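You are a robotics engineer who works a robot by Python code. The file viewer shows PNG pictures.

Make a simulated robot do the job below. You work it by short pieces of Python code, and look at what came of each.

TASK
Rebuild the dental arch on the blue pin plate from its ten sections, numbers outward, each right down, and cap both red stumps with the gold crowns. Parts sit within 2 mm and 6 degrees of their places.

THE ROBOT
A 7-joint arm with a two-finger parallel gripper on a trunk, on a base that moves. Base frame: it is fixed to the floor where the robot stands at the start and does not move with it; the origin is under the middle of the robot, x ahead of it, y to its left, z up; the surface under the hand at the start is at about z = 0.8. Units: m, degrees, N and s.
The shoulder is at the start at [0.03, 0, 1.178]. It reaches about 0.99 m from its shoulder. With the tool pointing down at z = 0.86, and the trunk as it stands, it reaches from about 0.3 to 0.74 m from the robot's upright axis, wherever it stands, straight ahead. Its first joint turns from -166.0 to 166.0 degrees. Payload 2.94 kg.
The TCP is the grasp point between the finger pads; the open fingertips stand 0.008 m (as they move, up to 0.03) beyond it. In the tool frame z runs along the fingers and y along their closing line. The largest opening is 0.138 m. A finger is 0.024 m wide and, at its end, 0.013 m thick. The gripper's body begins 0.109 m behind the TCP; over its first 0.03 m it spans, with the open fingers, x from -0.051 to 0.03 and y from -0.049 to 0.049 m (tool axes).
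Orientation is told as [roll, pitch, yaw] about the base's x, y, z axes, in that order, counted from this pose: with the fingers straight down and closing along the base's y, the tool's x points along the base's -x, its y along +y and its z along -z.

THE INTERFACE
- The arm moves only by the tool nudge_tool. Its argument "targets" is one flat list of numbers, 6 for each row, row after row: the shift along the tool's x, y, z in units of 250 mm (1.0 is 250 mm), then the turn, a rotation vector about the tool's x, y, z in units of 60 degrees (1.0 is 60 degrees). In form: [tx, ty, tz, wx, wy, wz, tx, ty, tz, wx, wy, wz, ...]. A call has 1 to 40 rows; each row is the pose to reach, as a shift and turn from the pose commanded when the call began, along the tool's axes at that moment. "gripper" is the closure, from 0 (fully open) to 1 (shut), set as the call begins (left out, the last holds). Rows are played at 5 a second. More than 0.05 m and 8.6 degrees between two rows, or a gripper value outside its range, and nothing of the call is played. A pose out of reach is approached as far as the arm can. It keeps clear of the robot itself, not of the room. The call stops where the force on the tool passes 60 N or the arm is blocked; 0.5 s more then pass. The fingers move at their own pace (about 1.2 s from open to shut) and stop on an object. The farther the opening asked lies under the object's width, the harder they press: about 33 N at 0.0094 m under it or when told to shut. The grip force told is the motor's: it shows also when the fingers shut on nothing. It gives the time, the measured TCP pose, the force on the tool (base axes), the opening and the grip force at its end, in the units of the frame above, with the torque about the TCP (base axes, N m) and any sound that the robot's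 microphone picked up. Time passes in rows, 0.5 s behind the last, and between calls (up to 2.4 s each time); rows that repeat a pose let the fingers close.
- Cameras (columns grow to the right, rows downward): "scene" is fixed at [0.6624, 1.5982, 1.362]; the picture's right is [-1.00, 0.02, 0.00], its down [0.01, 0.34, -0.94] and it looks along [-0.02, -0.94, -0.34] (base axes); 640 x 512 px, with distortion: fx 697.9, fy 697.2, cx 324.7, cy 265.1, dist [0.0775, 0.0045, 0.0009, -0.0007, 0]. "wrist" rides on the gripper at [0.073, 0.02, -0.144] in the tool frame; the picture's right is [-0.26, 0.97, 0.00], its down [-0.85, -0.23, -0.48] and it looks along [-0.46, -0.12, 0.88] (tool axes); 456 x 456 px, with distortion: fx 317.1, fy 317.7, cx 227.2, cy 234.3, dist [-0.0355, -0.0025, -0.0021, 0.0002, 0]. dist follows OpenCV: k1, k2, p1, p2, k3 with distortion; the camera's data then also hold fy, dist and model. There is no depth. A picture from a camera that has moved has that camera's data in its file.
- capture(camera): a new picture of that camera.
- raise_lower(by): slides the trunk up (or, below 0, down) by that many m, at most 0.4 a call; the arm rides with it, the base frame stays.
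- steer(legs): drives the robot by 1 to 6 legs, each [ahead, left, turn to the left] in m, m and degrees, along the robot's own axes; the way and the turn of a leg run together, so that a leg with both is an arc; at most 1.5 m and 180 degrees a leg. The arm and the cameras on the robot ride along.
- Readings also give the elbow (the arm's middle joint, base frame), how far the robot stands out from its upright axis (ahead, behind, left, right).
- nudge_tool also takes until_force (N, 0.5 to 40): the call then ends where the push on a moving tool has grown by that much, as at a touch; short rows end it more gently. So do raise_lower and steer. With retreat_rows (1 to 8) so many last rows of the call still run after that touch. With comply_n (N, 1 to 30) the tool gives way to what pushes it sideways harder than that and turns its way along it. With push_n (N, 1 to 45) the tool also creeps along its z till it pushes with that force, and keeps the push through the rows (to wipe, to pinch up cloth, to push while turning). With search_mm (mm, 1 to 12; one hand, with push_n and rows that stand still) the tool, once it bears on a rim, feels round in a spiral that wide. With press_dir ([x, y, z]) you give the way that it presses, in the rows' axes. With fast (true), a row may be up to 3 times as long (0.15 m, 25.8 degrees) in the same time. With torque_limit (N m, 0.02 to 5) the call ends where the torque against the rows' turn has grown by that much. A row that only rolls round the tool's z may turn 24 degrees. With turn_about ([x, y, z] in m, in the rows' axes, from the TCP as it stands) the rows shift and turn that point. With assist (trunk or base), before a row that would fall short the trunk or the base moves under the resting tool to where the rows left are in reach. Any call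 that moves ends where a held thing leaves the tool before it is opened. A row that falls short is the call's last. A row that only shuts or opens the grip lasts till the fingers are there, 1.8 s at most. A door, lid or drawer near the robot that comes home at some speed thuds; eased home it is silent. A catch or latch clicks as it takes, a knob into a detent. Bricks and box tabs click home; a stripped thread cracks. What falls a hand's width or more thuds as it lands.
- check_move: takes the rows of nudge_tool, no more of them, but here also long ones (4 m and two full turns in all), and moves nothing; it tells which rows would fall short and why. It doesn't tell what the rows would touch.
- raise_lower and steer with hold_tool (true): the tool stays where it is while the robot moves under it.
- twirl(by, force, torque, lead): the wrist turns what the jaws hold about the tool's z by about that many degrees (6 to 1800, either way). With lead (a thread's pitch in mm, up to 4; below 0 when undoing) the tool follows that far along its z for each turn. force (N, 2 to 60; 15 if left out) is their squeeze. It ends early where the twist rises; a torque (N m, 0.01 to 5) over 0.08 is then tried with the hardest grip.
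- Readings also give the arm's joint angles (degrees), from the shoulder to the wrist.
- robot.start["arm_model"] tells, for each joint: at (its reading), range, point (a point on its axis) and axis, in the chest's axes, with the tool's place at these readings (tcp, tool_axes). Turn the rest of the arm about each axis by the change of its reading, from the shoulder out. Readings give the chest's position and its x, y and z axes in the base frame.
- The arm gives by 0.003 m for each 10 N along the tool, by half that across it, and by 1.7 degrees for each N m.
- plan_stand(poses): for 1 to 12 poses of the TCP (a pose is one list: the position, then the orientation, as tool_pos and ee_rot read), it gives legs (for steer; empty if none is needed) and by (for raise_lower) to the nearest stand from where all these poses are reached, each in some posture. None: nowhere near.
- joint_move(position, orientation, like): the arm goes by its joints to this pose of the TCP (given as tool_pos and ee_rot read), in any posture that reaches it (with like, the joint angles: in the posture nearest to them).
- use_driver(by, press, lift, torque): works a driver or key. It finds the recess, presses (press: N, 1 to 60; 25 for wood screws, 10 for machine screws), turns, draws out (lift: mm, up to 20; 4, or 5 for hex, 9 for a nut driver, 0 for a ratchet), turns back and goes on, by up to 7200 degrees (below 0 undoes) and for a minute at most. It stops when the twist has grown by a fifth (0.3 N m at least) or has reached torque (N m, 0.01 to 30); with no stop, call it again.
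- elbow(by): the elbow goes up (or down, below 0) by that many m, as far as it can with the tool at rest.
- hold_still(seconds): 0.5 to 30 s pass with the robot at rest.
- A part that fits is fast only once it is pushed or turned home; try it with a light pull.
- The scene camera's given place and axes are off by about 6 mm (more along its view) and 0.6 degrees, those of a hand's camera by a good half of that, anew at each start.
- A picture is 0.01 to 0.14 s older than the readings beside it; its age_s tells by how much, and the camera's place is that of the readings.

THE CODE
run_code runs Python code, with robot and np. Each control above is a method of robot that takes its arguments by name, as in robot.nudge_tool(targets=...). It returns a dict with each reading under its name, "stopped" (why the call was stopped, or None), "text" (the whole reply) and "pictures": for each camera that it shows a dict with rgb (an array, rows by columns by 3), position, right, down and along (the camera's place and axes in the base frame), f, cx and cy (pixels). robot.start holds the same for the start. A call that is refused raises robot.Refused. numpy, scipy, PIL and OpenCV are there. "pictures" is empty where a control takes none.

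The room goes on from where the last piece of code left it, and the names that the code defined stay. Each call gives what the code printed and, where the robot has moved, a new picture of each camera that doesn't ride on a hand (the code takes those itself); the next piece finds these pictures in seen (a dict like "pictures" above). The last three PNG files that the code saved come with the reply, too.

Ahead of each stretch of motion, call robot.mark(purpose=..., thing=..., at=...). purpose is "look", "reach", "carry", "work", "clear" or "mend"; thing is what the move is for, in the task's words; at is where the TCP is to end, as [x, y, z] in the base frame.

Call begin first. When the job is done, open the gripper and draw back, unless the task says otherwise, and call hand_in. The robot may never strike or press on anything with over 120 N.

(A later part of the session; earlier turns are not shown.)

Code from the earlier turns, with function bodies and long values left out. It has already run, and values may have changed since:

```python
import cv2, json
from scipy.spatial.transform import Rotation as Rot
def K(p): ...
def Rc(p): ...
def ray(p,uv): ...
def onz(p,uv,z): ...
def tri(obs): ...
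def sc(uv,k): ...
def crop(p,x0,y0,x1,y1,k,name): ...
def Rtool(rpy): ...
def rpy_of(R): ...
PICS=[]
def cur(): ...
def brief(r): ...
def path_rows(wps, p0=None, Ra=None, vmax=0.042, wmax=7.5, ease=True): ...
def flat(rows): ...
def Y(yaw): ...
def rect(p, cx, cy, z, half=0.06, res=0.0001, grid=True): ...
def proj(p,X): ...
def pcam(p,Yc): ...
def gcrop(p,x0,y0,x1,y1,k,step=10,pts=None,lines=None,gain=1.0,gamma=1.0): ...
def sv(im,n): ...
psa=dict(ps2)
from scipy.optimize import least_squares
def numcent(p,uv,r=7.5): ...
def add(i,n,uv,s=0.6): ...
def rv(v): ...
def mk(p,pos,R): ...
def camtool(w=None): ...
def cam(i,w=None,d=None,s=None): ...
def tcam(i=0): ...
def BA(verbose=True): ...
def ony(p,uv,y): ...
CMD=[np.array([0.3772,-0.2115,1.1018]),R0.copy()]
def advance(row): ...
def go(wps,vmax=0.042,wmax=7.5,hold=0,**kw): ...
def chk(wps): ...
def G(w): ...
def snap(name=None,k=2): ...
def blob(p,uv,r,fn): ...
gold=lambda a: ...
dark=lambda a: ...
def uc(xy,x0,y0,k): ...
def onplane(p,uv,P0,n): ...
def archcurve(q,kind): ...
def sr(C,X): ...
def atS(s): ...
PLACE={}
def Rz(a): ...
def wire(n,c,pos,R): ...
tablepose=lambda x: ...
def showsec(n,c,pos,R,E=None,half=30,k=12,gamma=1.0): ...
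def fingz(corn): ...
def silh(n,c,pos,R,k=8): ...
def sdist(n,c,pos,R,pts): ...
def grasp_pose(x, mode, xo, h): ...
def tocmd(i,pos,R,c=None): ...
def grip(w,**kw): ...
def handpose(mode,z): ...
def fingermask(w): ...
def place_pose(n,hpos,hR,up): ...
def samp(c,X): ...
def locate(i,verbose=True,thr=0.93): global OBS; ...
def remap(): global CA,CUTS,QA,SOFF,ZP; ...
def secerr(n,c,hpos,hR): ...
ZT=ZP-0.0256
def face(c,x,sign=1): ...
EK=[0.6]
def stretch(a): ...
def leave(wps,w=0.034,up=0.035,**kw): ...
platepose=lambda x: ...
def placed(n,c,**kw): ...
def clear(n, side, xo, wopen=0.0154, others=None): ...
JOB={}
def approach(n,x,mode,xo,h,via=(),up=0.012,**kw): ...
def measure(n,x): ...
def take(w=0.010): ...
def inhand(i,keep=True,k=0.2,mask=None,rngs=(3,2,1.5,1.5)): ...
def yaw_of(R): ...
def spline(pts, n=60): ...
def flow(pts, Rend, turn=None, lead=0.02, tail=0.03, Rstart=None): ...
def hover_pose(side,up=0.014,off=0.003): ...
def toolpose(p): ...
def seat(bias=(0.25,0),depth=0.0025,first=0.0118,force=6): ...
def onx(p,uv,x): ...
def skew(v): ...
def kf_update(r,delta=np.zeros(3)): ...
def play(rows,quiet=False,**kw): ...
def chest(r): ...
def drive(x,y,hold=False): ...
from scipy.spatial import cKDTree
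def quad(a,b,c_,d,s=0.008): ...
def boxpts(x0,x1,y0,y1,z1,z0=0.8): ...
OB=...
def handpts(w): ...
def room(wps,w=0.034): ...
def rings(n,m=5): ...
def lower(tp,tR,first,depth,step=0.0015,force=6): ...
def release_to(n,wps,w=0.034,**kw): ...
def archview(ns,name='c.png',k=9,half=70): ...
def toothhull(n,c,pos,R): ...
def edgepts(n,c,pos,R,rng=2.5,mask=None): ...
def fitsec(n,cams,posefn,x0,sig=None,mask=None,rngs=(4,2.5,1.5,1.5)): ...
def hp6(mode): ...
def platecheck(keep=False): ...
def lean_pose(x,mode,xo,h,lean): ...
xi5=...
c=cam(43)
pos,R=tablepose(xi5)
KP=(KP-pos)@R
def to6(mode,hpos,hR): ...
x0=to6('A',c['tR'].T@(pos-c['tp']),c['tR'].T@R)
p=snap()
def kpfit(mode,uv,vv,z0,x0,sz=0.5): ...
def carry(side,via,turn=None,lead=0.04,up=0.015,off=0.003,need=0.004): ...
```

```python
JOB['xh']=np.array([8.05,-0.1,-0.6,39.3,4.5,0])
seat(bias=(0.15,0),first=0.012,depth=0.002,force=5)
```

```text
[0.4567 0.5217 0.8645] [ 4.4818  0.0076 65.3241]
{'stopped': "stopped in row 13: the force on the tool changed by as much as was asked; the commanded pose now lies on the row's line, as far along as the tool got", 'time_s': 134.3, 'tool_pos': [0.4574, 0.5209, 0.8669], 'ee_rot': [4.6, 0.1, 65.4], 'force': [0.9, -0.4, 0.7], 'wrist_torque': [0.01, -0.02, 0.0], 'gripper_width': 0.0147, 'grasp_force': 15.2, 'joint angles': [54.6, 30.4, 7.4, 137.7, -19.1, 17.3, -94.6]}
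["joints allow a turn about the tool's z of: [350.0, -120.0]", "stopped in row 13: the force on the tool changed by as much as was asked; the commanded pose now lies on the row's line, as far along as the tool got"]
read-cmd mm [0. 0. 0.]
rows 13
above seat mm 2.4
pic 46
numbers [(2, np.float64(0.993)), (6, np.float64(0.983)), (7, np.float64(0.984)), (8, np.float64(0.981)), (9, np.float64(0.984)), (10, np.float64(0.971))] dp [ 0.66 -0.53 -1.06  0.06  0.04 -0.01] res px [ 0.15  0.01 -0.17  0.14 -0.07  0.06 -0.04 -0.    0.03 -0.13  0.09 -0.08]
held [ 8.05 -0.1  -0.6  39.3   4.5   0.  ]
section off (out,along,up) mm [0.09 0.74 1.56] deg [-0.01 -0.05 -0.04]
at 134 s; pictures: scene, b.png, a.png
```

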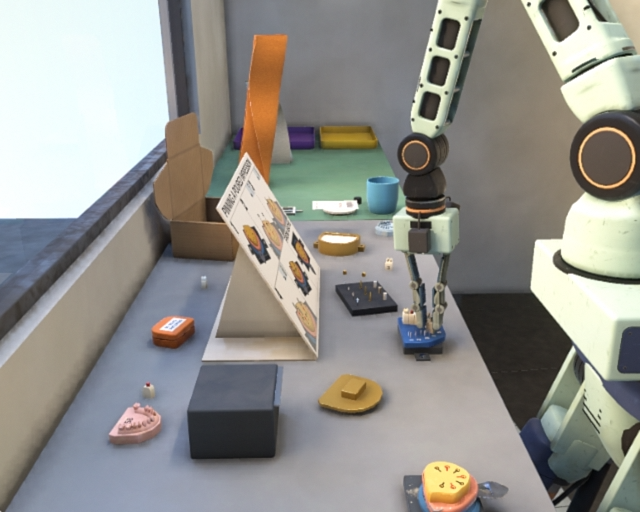

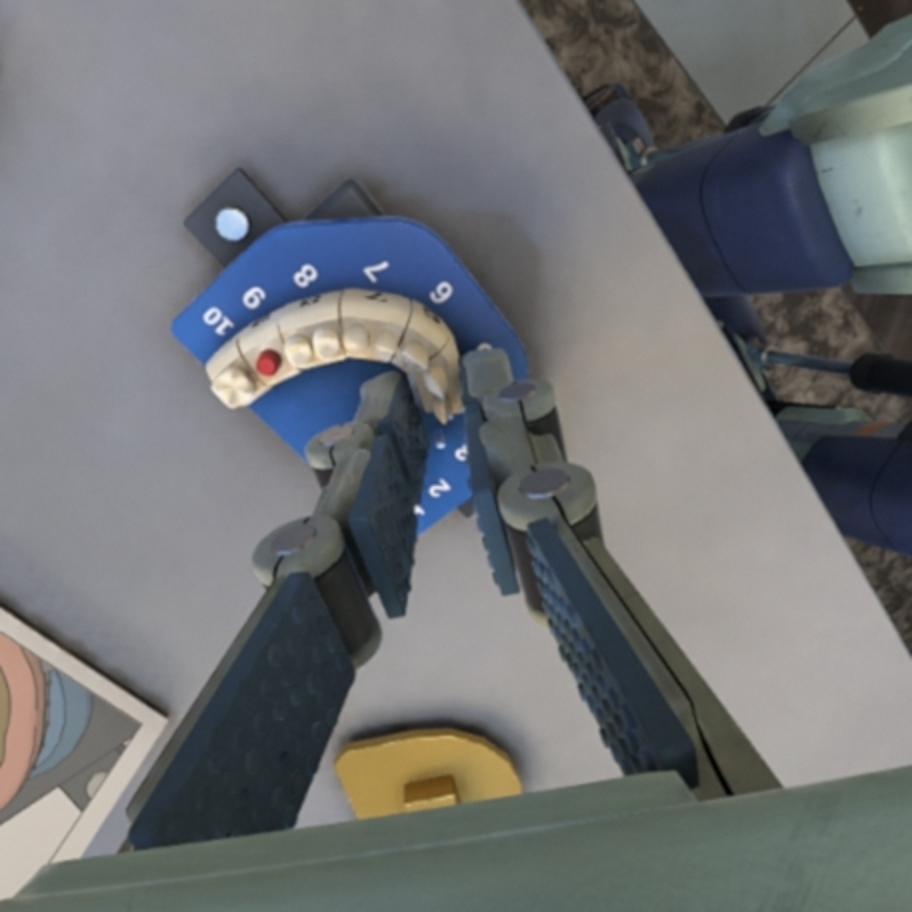

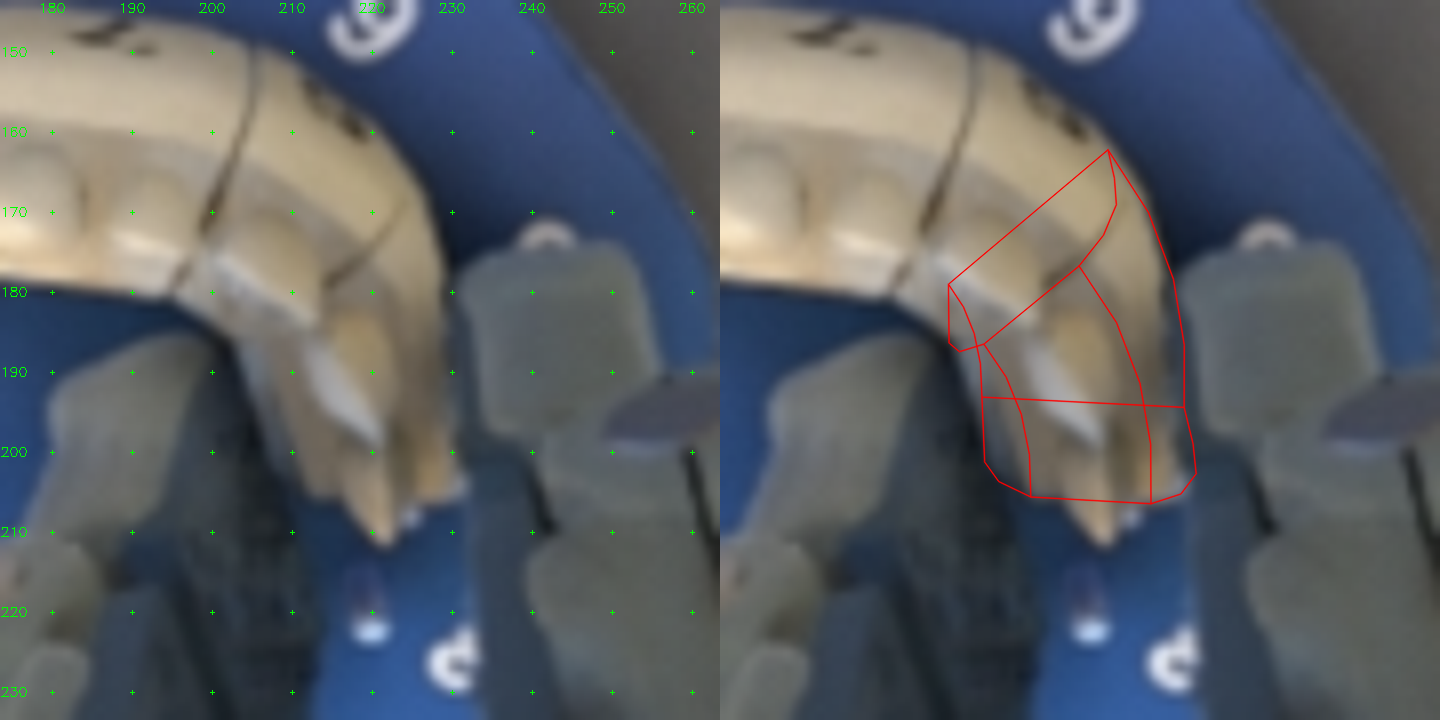

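```python
robot.mark(purpose='clear',thing='section 5',at=(CMD[0]+[0,0,0.04]).tolist())
leave([],w=0.022,up=0.04,quiet=True); c=archview([5,6,7,8,9,10])
EK[0]=0.6; u=proj(c,PLACE[5][0]+Rz(PLACE[5][1])@[0,0.003,0.015])[0]; sv(placed(5,c,mask=lambda q:q[1]>u[1]),'a.png')
S=cam('s'); S['rgb']=psa['rgb']; sv(gcrop(S,145,105,255,270,7),'b.png')
```

```text
pic 47
numbers [(2, np.float64(0.987)), (3, np.float64(0.991)), (4, np.float64(0.964)), (5, np.float64(0.978)), (6, np.float64(0.988)), (7, np.float64(0.992)), (8, np.float64(0.991)), (9, np.float64(0.994)), (10, np.float64(0.976))] dp [ 0.52 -0.59 -0.77  0.01  0.    0.04] res px [ 0.06  0.02 -0.03  0.05  0.36 -0.18 -0.21  0.03 -0.13  0.11 -0.02  0.06 -0.04  0.05  0.02 -0.1   0.07 -0.08]
fit 5 [451.82 515.85 157.67] grow 0.06 rms 0.23 [41]
placed off [ 0.14 -0.27  0.  ] 2.9
at 136 s; pictures: scene, c.png, a.png, b.png
```

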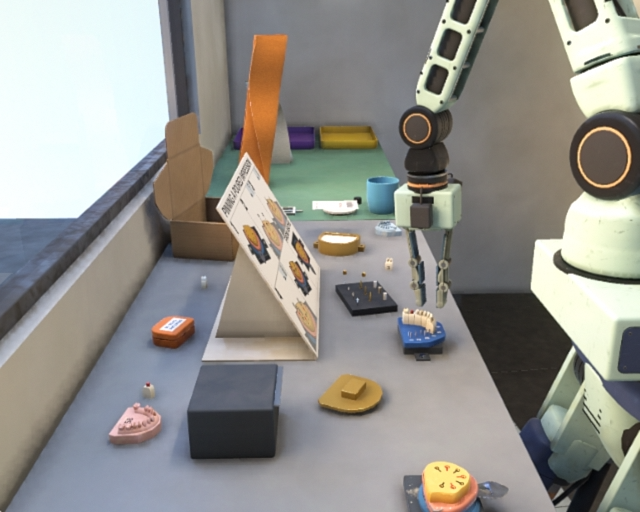

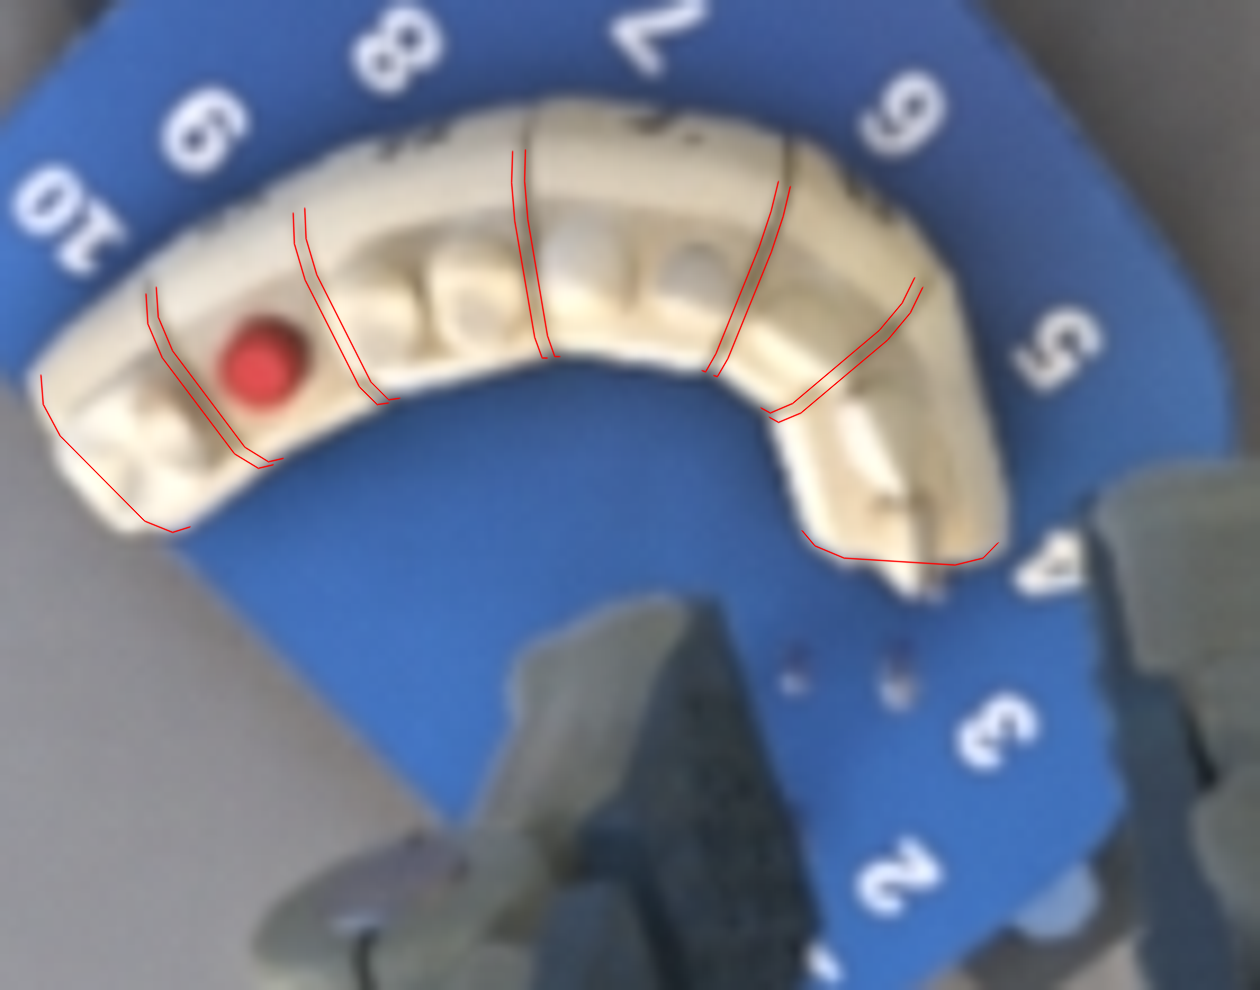

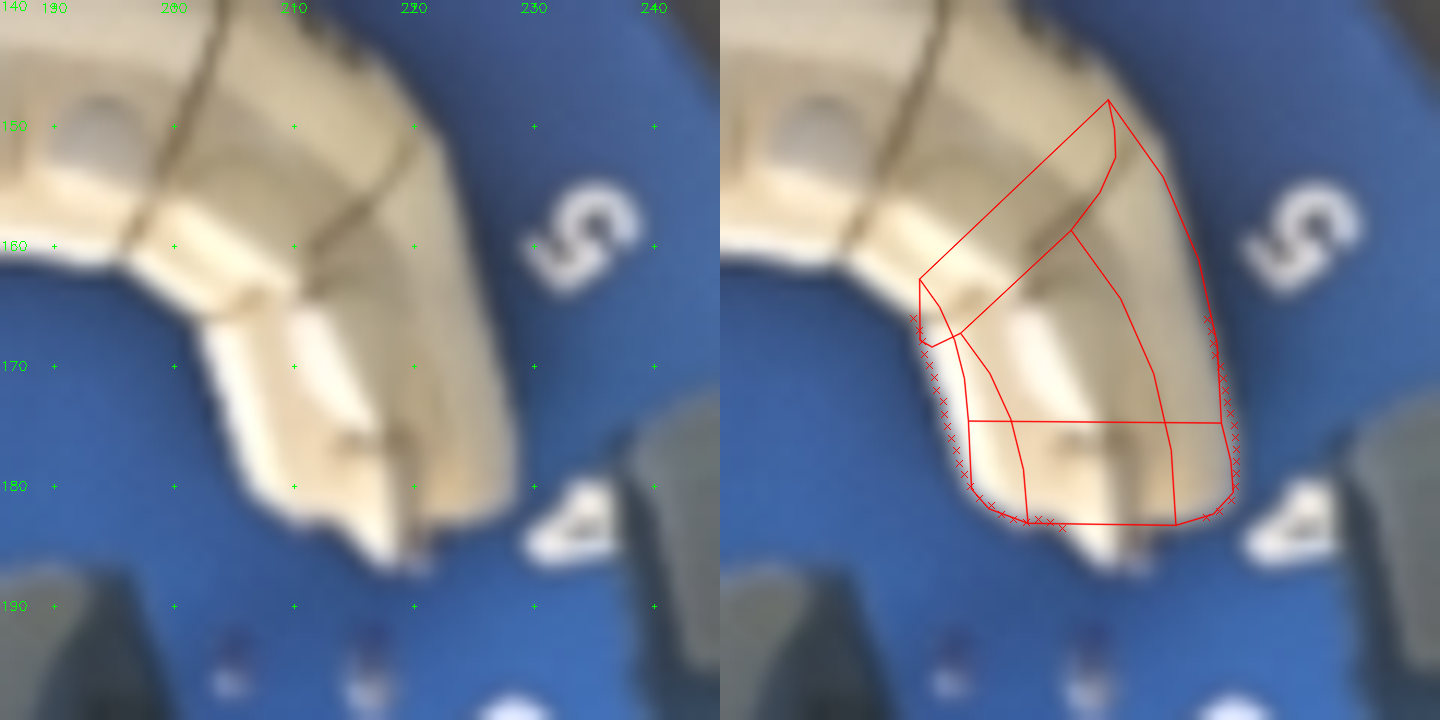

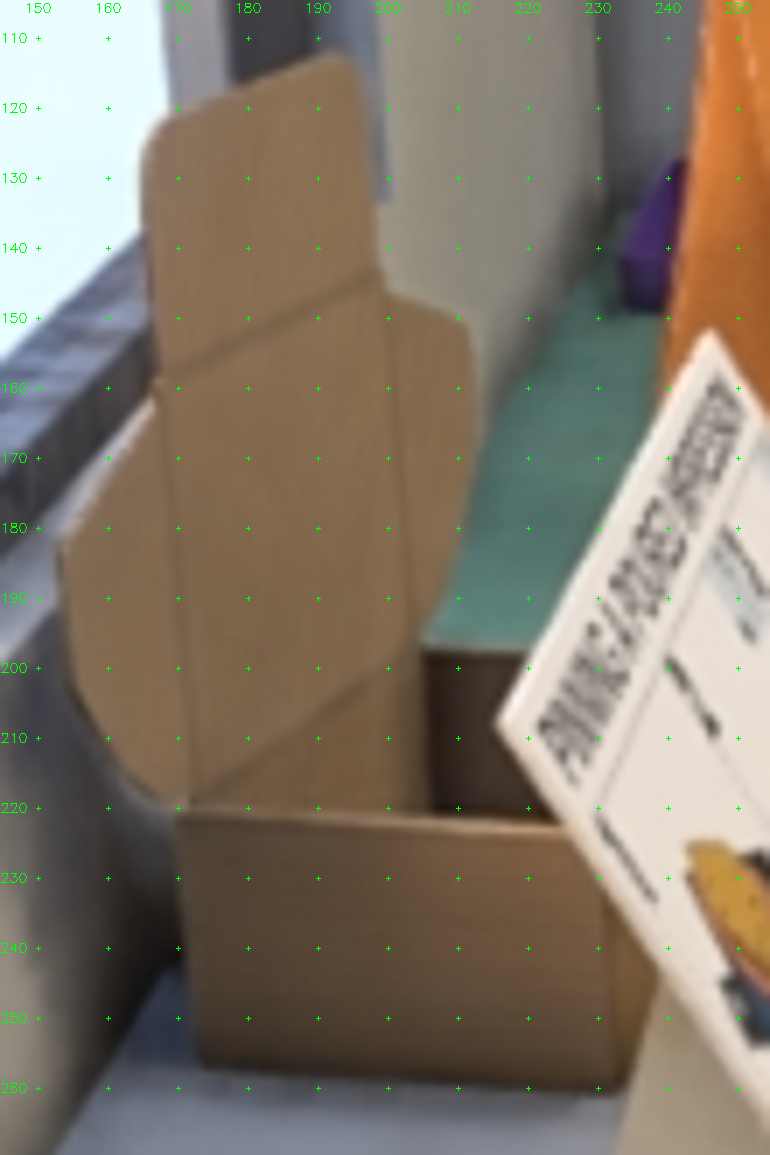

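```python
B=onz(S,[(173,257),(232,260.5)],ZT); print(B)
B0=onz(cam(35),sc((555,708),2),ZT)[0]; print(B0)
u=B[0]-B[1]; u/=np.linalg.norm(u); v=B[1]-B0; v/=np.linalg.norm(v); nrm=np.array([v[1],-v[0],0]); print(u,nrm)
LID=onplane(S,[(170,220),(204,197),(210,183),(212.5,165),(211.5,150),(199,144),(194,112),(166,123),(167,160),(153,183),(155,203)],B[0],nrm); print(LID)
from matplotlib.path import Path as _P
```

```text
[[0.9747 0.0525 0.7992]
 [0.8353 0.082  0.7992]]
[ 0.7851 -0.1259  0.7992]
[ 0.9783 -0.2071  0.    ] [ 0.972  -0.2348  0.    ]
[[ 0.9744  0.0512  0.8888]
 [ 0.9247 -0.1546  0.8874]
 [ 0.9135 -0.2009  0.9127]
 [ 0.9074 -0.2262  0.9547]
 [ 0.9074 -0.2261  0.9943]
 [ 0.9265 -0.1469  1.025 ]
 [ 0.9304 -0.1308  1.1054]
 [ 0.9687  0.0276  1.1045]
 [ 0.9715  0.0393  1.0248]
 [ 0.9901  0.1164  0.9915]
 [ 0.9901  0.1162  0.9471]]
Traceback (most recent call last):
  File "code63", line 6, in <module>
    from matplotlib.path import Path as _P
ModuleNotFoundError: No module named 'matplotlib'
at 136 s; pictures: none, as the robot has not moved
```

```python
pts=quad(B[0]+v*0.09,B[0]-v*0.3,B[0]-v*0.3+[0,0,0.32],B[0]+v*0.09+[0,0,0.32],0.004)
poly=np.c_[LID@v,LID[:,2]].astype(np.float32)
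keep=[cv2.pointPolygonTest(poly,(float(q@v),float(q[2])),True)>-0.002 for q in pts]
OB['card']=np.vstack([quad(B0+[0,0,z],B[1]+[0,0,z],B[0]+[0,0,z],B0+B[0]-B[1]+[0,0,z]) for z in np.arange(0,0.091,0.01)]); OB['flap']=pts[keep]
TREE={k:cKDTree(v_) for k,v_ in OB.items()}
JOB.update(n=4,mode='A',xo=0.0094,h=0.008)
xj=np.array([851.3,-205.5,105]); gp,gR=grasp_pose(xj,'A',JOB['xo'],JOB['h'])
robot.mark(purpose='reach',thing='section 4',at=gp.tolist())
go([(np.array([0.475,0.51,0.945]),Y(45))],quiet=True,gripper=G(0.028))
drive(0.24,0.135)
wps=flow([[0.72,-0.205,0.945],[0.80,-0.215,0.925]],Y(15),lead=0,tail=0)
if room(wps,0.028)>0.01 and 'every row' in chk(wps+[(gp,gR)])['text']:
    go(wps); xj=measure(4,xj)
```

```text
before update [-0.9  1.3 -0.1]
{'stopped': None, 'time_s': 143.0, 'tool_pos': [0.4785, -0.1049, 0.9428], 'ee_rot': [-0.1, -0.3, 44.6], 'force': [1.1, -0.6, 0.7], 'wrist_torque': [0.04, 0.04, 0.02], 'gripper_width': 0.0279, 'grasp_force': 0.0, 'joint angles': [59.1, 16.3, 11.2, 137.9, -6.5, 26.2, -86.8]}
{'robot x, y, heading': [0.2345, 0.1303, 0.4], 'chest position': [0.2375, 0.1306, 1.1773], 'chest axes': [[1.0, 0.004, 0.0], [-0.004, 1.0, 0.0003], [0.0, -0.0003, 1.0]], 'elbow': [0.3407, 0.0208, 1.5129]}
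clearance {'label': (0.034, 0, [0.53, -0.13, 0.94]), 'card': (0.056, 2, [0.8, -0.22, 0.93])}
13 rows: every row is in reach
{'stopped': None, 'time_s': 145.5, 'tool_pos': [0.7992, -0.2154, 0.9267], 'ee_rot': [0.3, -0.4, 14.7], 'force': [0.2, 0.2, -1.3], 'wrist_torque': [0.02, 0.0, -0.01], 'gripper_width': 0.0279, 'grasp_force': 0.1, 'joint angles': [35.3, 56.2, 3.5, 64.9, -2.9, 59.0, -46.5]}
["joints allow a turn about the tool's z of: [250.0, -150.0]"]
read-cmd mm [-0.4  0.1  0.7]
pic 48
fit 4 [ 852.25 -205.14  107.33] grow 0.06 rms 0.26 [51]
in tool [-53.28  -3.75 126.79] yaw 2.39
at 145 s; pictures: scene, b.png, a.png
```

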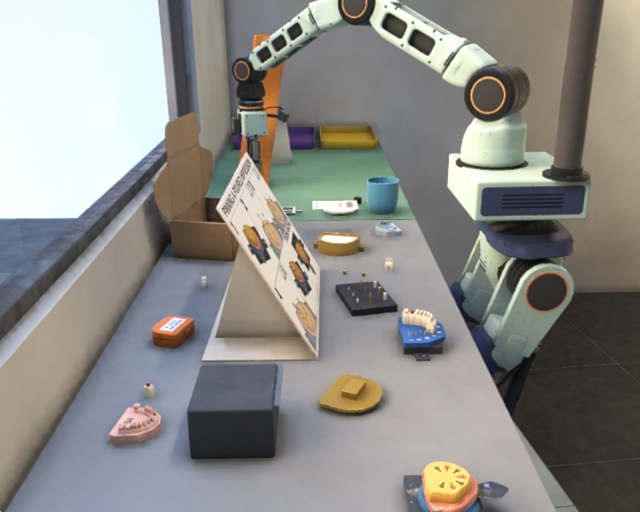

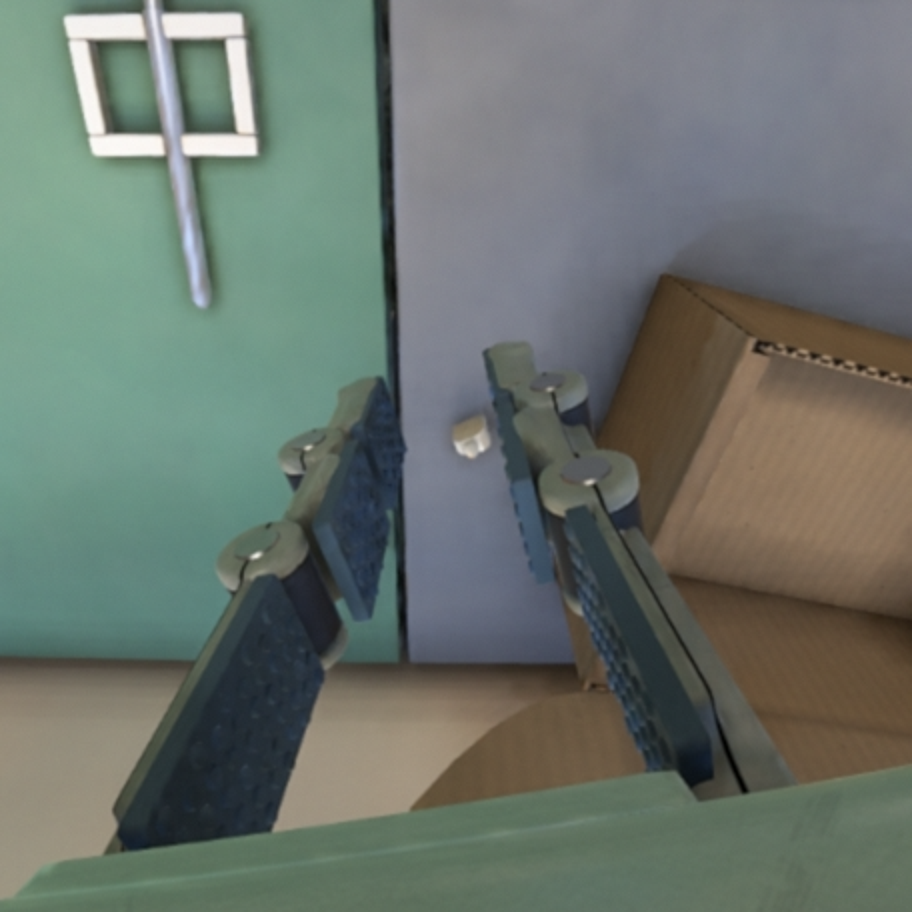

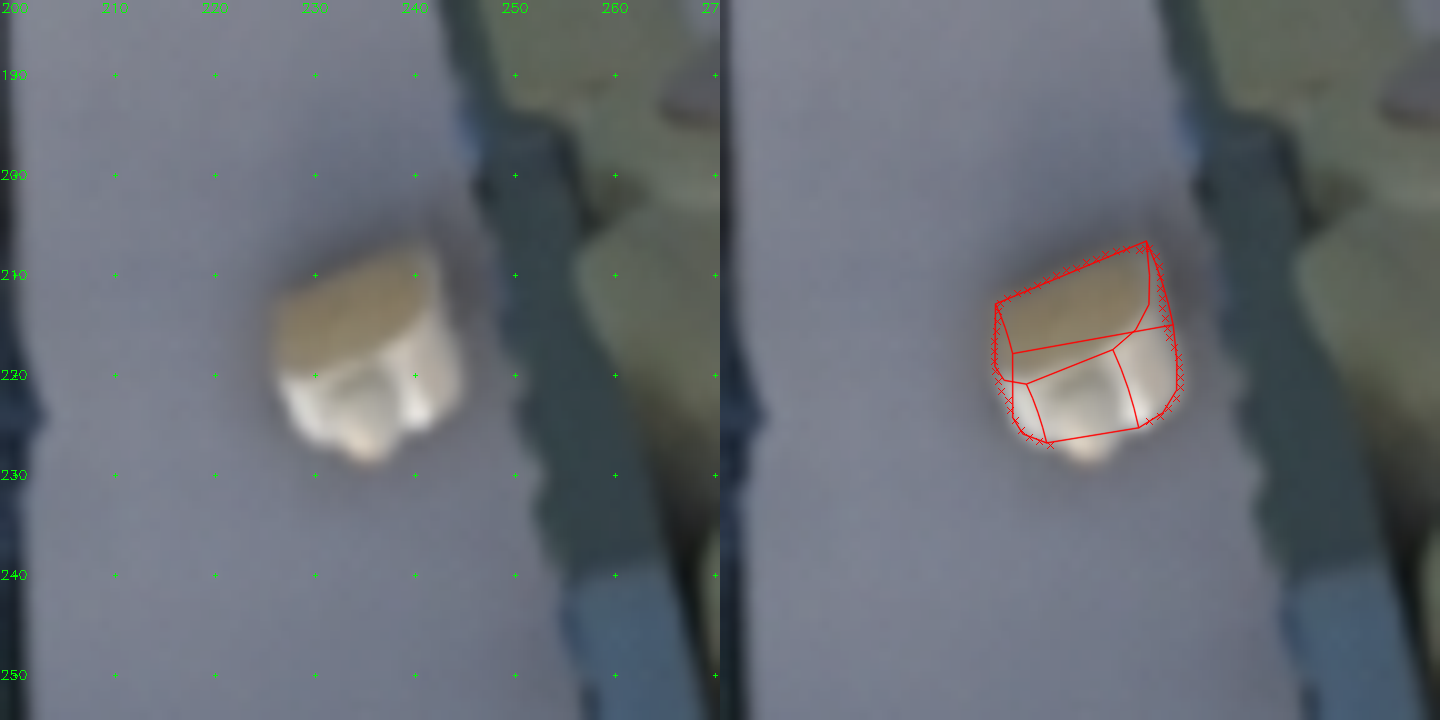

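```python
c=cam(48); print(onz(c,sc([(585,689),(755,343)],2),0.888),onplane(c,sc([(585,689),(520,710),(412,806)],2),B[0],nrm))
def pitch_pose(x,mode,xo,h,lean):
    gp,gR=grasp_pose(x,mode,xo,h); piv=np.array([x[0]/1000,x[1]/1000,ZT+h]); L=rv(-lean*gR[:,1])
    return piv+L@(gp-piv),L@gR
JOB['h']=0.0072; JOB['xo']=0.0095
gp,gR=pitch_pose(xj,'A',JOB['xo'],JOB['h'],5); print(gp,gR[:,2])
wps=flow([gp+[-0.006,-0.002,0.05],gp+[0,0,0.02]],gR,lead=0,tail=0.03)
if room(wps+[(gp,gR)],0.028)>0.006 and 'every row' in chk(wps+[(gp,gR)])['text']:
    go(wps,vmax=0.025); xj=measure(4,xj)
    fitsec(4,[cam(JOB['pic'])],tablepose,xj+[0,0,180])
```

```text
[[ 0.9236 -0.1613  0.888 ]
 [ 0.7849 -0.1264  0.888 ]] [[ 0.923  -0.1614  0.8885]
 [ 0.9165 -0.1884  0.9041]
 [ 0.9077 -0.2248  0.9471]]
[ 0.8587 -0.2031  0.8381] [ 0.0832  0.026  -0.9962]
clearance {'card': (0.02, 7, [0.86, -0.2, 0.84]), 'flap': (0.009, 10, [0.86, -0.2, 0.87])}
5 rows: every row is in reach
{'stopped': None, 'time_s': 147.2, 'tool_pos': [0.8589, -0.2034, 0.8593], 'ee_rot': [0.1, -5.1, 17.0], 'force': [0.3, 0.8, 0.5], 'wrist_torque': [0.0, -0.02, 0.02], 'gripper_width': 0.0279, 'grasp_force': 0.1, 'joint angles': [33.8, 68.0, 5.7, 53.1, -1.7, 55.7, -47.8]}
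["joints allow a turn about the tool's z of: [240.0, -140.0]"]
read-cmd mm [ 0.1 -0.   0.6]
pic 49
fit 4 [ 852.93 -204.21  109.37] grow -0.06 rms 0.47 [72]
in tool [11.07  0.96 58.56] yaw 2.14
fit 4 [ 852.89 -204.41  302.67] grow -0.19 rms 0.63 [60]
at 147 s; pictures: scene, b.png, a.png
```

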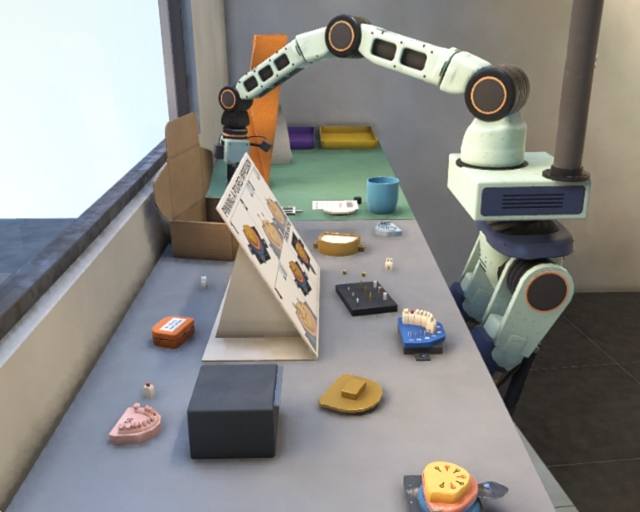

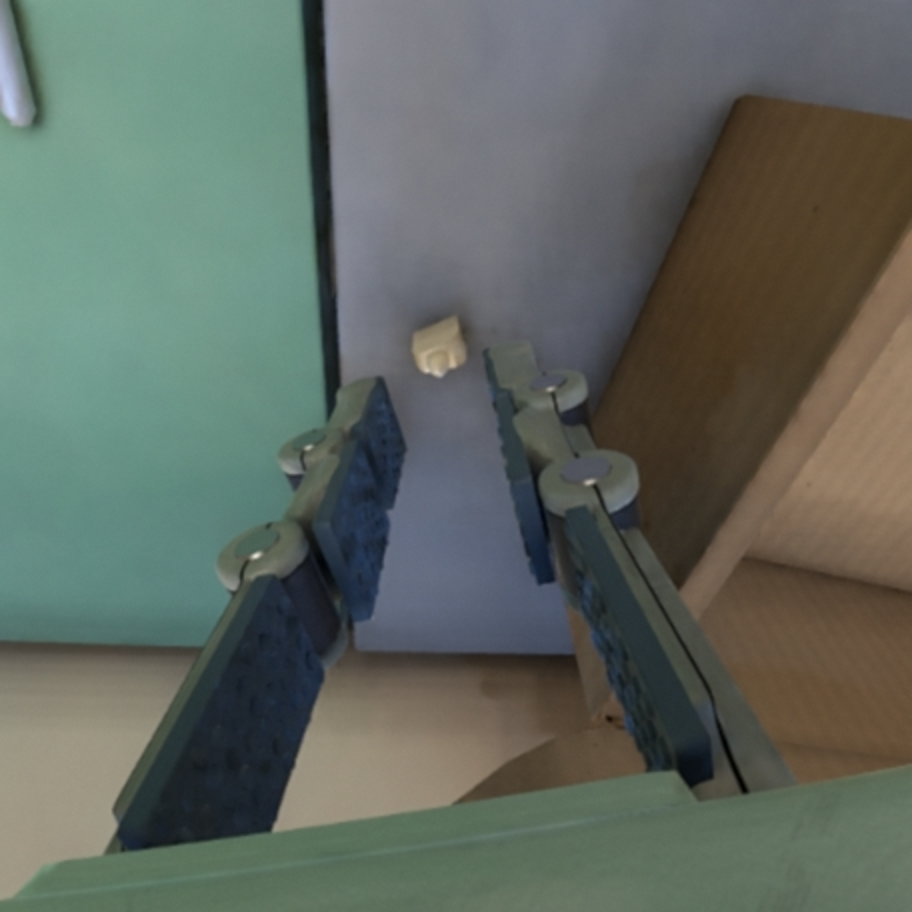

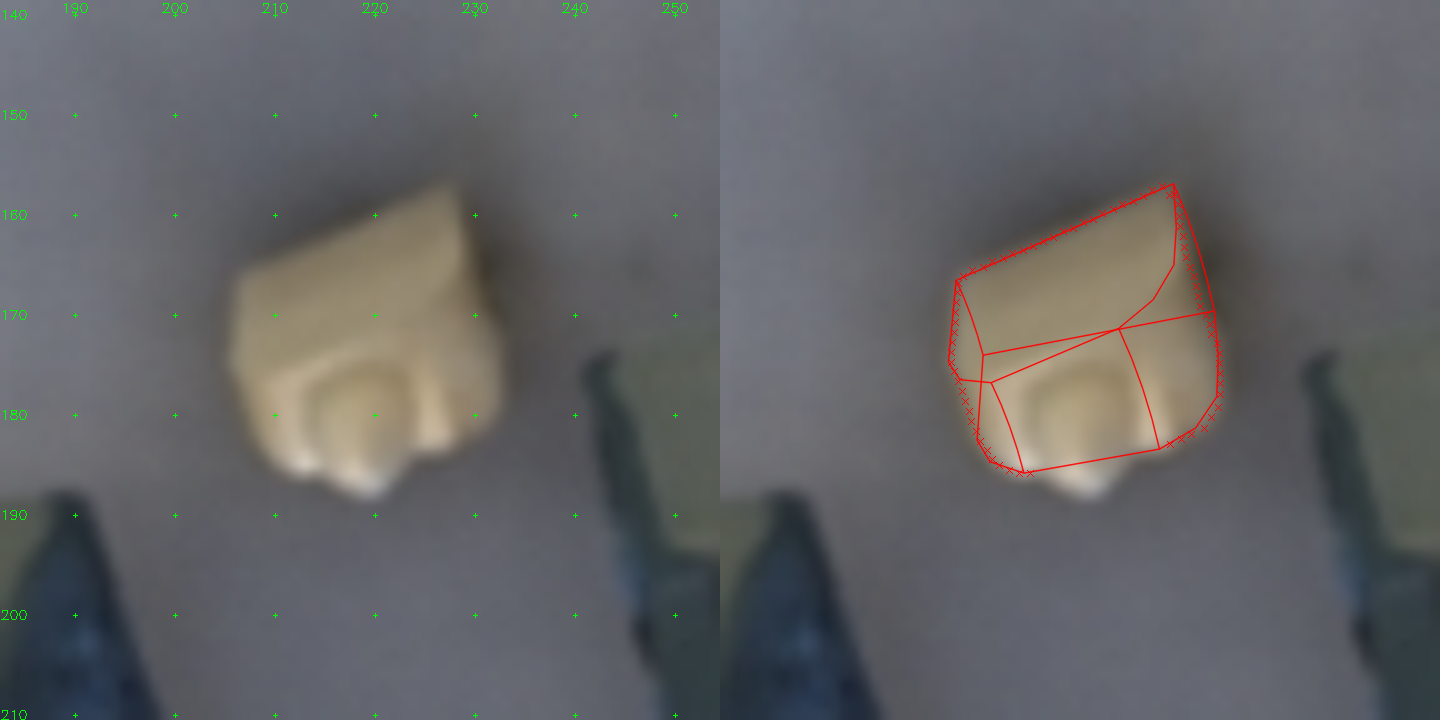

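```python
xj[2]=108.7
gp,gR=pitch_pose(xj,'A',JOB['xo'],JOB['h'],5); tp,tR=tocmd(JOB['pic'],gp,gR)
go([(tp,tR)],vmax=0.008,quiet=True)
xj=measure(4,xj); c=cam(JOB['pic']); pos,R=tablepose(xj); x0=to6('A',c['tR'].T@(pos-c['tp']),c['tR'].T@R); print(x0)
if abs(x0[0]-9)<1.0 and abs(x0[1])<1.5:
    grip(0.0095); p=snap()
    JOB['hp']=(lambda r_:lambda x:hp6('A')(np.r_[x[:3],r_]))(x0[3:].copy()); JOB['xh']=x0[:3].copy()
    sv(np.vstack([JOB['im'],inhand(p['id'],k=0.3)]),'a.png')
```

```text
pic 50
fit 4 [ 853.25 -204.14  108.9 ] grow 0.03 rms 0.44 [80]
in tool [10.1   0.32 38.36] yaw 0.07
[10.1023  0.3219  0.064  38.3645  0.0384  4.9924]
at 149 s; pictures: scene, b.png, a.png
```

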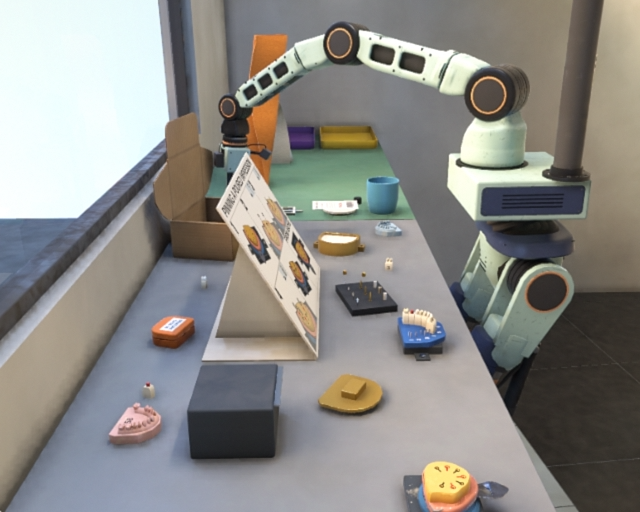

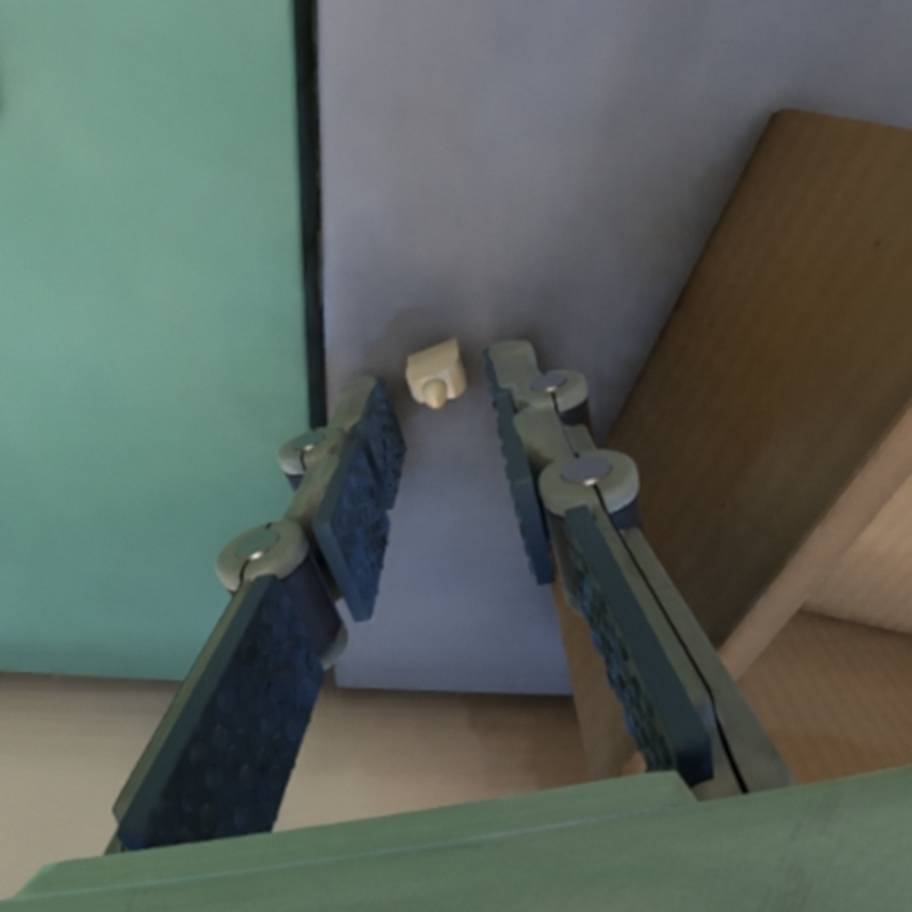

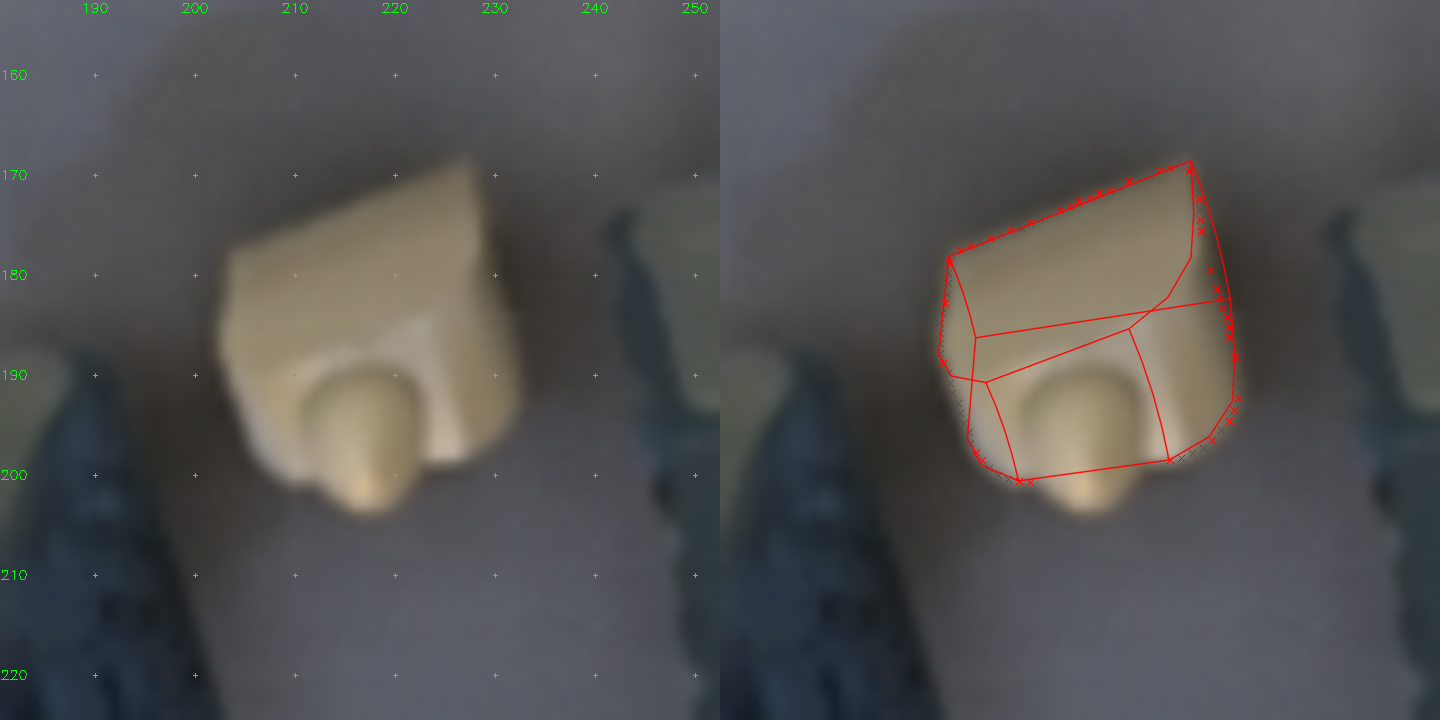

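```python
grip(0.0095); p=snap()
JOB['hp']=(lambda r_:lambda x:hp6('A')(np.r_[x[:3],r_]))(x0[3:].copy()); JOB['xh']=x0[:3].copy()
sv(inhand(p['id'],k=0.3),'c.png')
if abs(JOB['xh'][0]-10.1)<0.7 and abs(JOB['xh'][2])<4 and p['w']>0.014:
    carry(-1,[CMD[0]+[-0.008,-0.003,0.04],[0.76,-0.205,0.95],[0.59,0.15,0.95]],lead=0.12)
```

```text
{'stopped': None, 'time_s': 149.7, 'tool_pos': [0.8603, -0.2027, 0.8388], 'ee_rot': [0.2, -5.0, 19.0], 'force': [0.9, -0.5, 0.6], 'wrist_torque': [0.01, -0.01, -0.01], 'gripper_width': 0.0154, 'grasp_force': 17.6, 'joint angles': [33.8, 70.5, 6.1, 51.6, -2.1, 54.9, -49.5]}
['mean force: [-0.02, -0.01, 0.08]', "joints allow a turn about the tool's z of: [240.0, -140.0]"]
read-cmd mm [ 0.6 -0.5  0.1]
pic 51
fit 4 [10.3   0.22  0.47] grow 0.06 rms 0.35 [57]
clearance {'card': (0.026, 7, [0.86, -0.2, 0.84]), 'flap': (0.008, 10, [0.86, -0.2, 0.86])}
25 rows: every row is in reach
{'stopped': None, 'time_s': 155.2, 'tool_pos': [0.4673, 0.5308, 0.8788], 'ee_rot': [0.2, -4.9, 37.9], 'force': [0.3, -0.3, -0.5], 'wrist_torque': [-0.01, -0.02, 0.0], 'gripper_width': 0.0154, 'grasp_force': 17.3, 'joint angles': [-58.2, 36.4, 7.5, 117.8, -17.2, 22.4, 41.9]}
["joints allow a turn about the tool's z of: [190.0, -260.0]"]
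read-cmd mm [-0.1  0.1 -0.3]
pic 52
numbers [(4, np.float64(0.992)), (5, np.float64(0.978)), (6, np.float64(0.987)), (7, np.float64(0.988)), (8, np.float64(0.989)), (9, np.float64(0.989)), (10, np.float64(0.943))] dp [-0.54 -0.33 -1.49  0.07  0.04 -0.03] res px [ 0.01  0.06 -0.05  0.   -0.04  0.05 -0.03 -0.03 -0.03 -0.04  0.   -0.1   0.16  0.02]
fit 4 [10.2   0.24  0.42] grow 0.13 rms 0.18 [55]
held [10.3037  0.2229  0.4675]
section off (out,along,up) mm [ 0.18 -2.61 13.36] deg [-0.02 -0.11 -0.05]
at 155 s; pictures: scene, c.png, b.png, a.png
```

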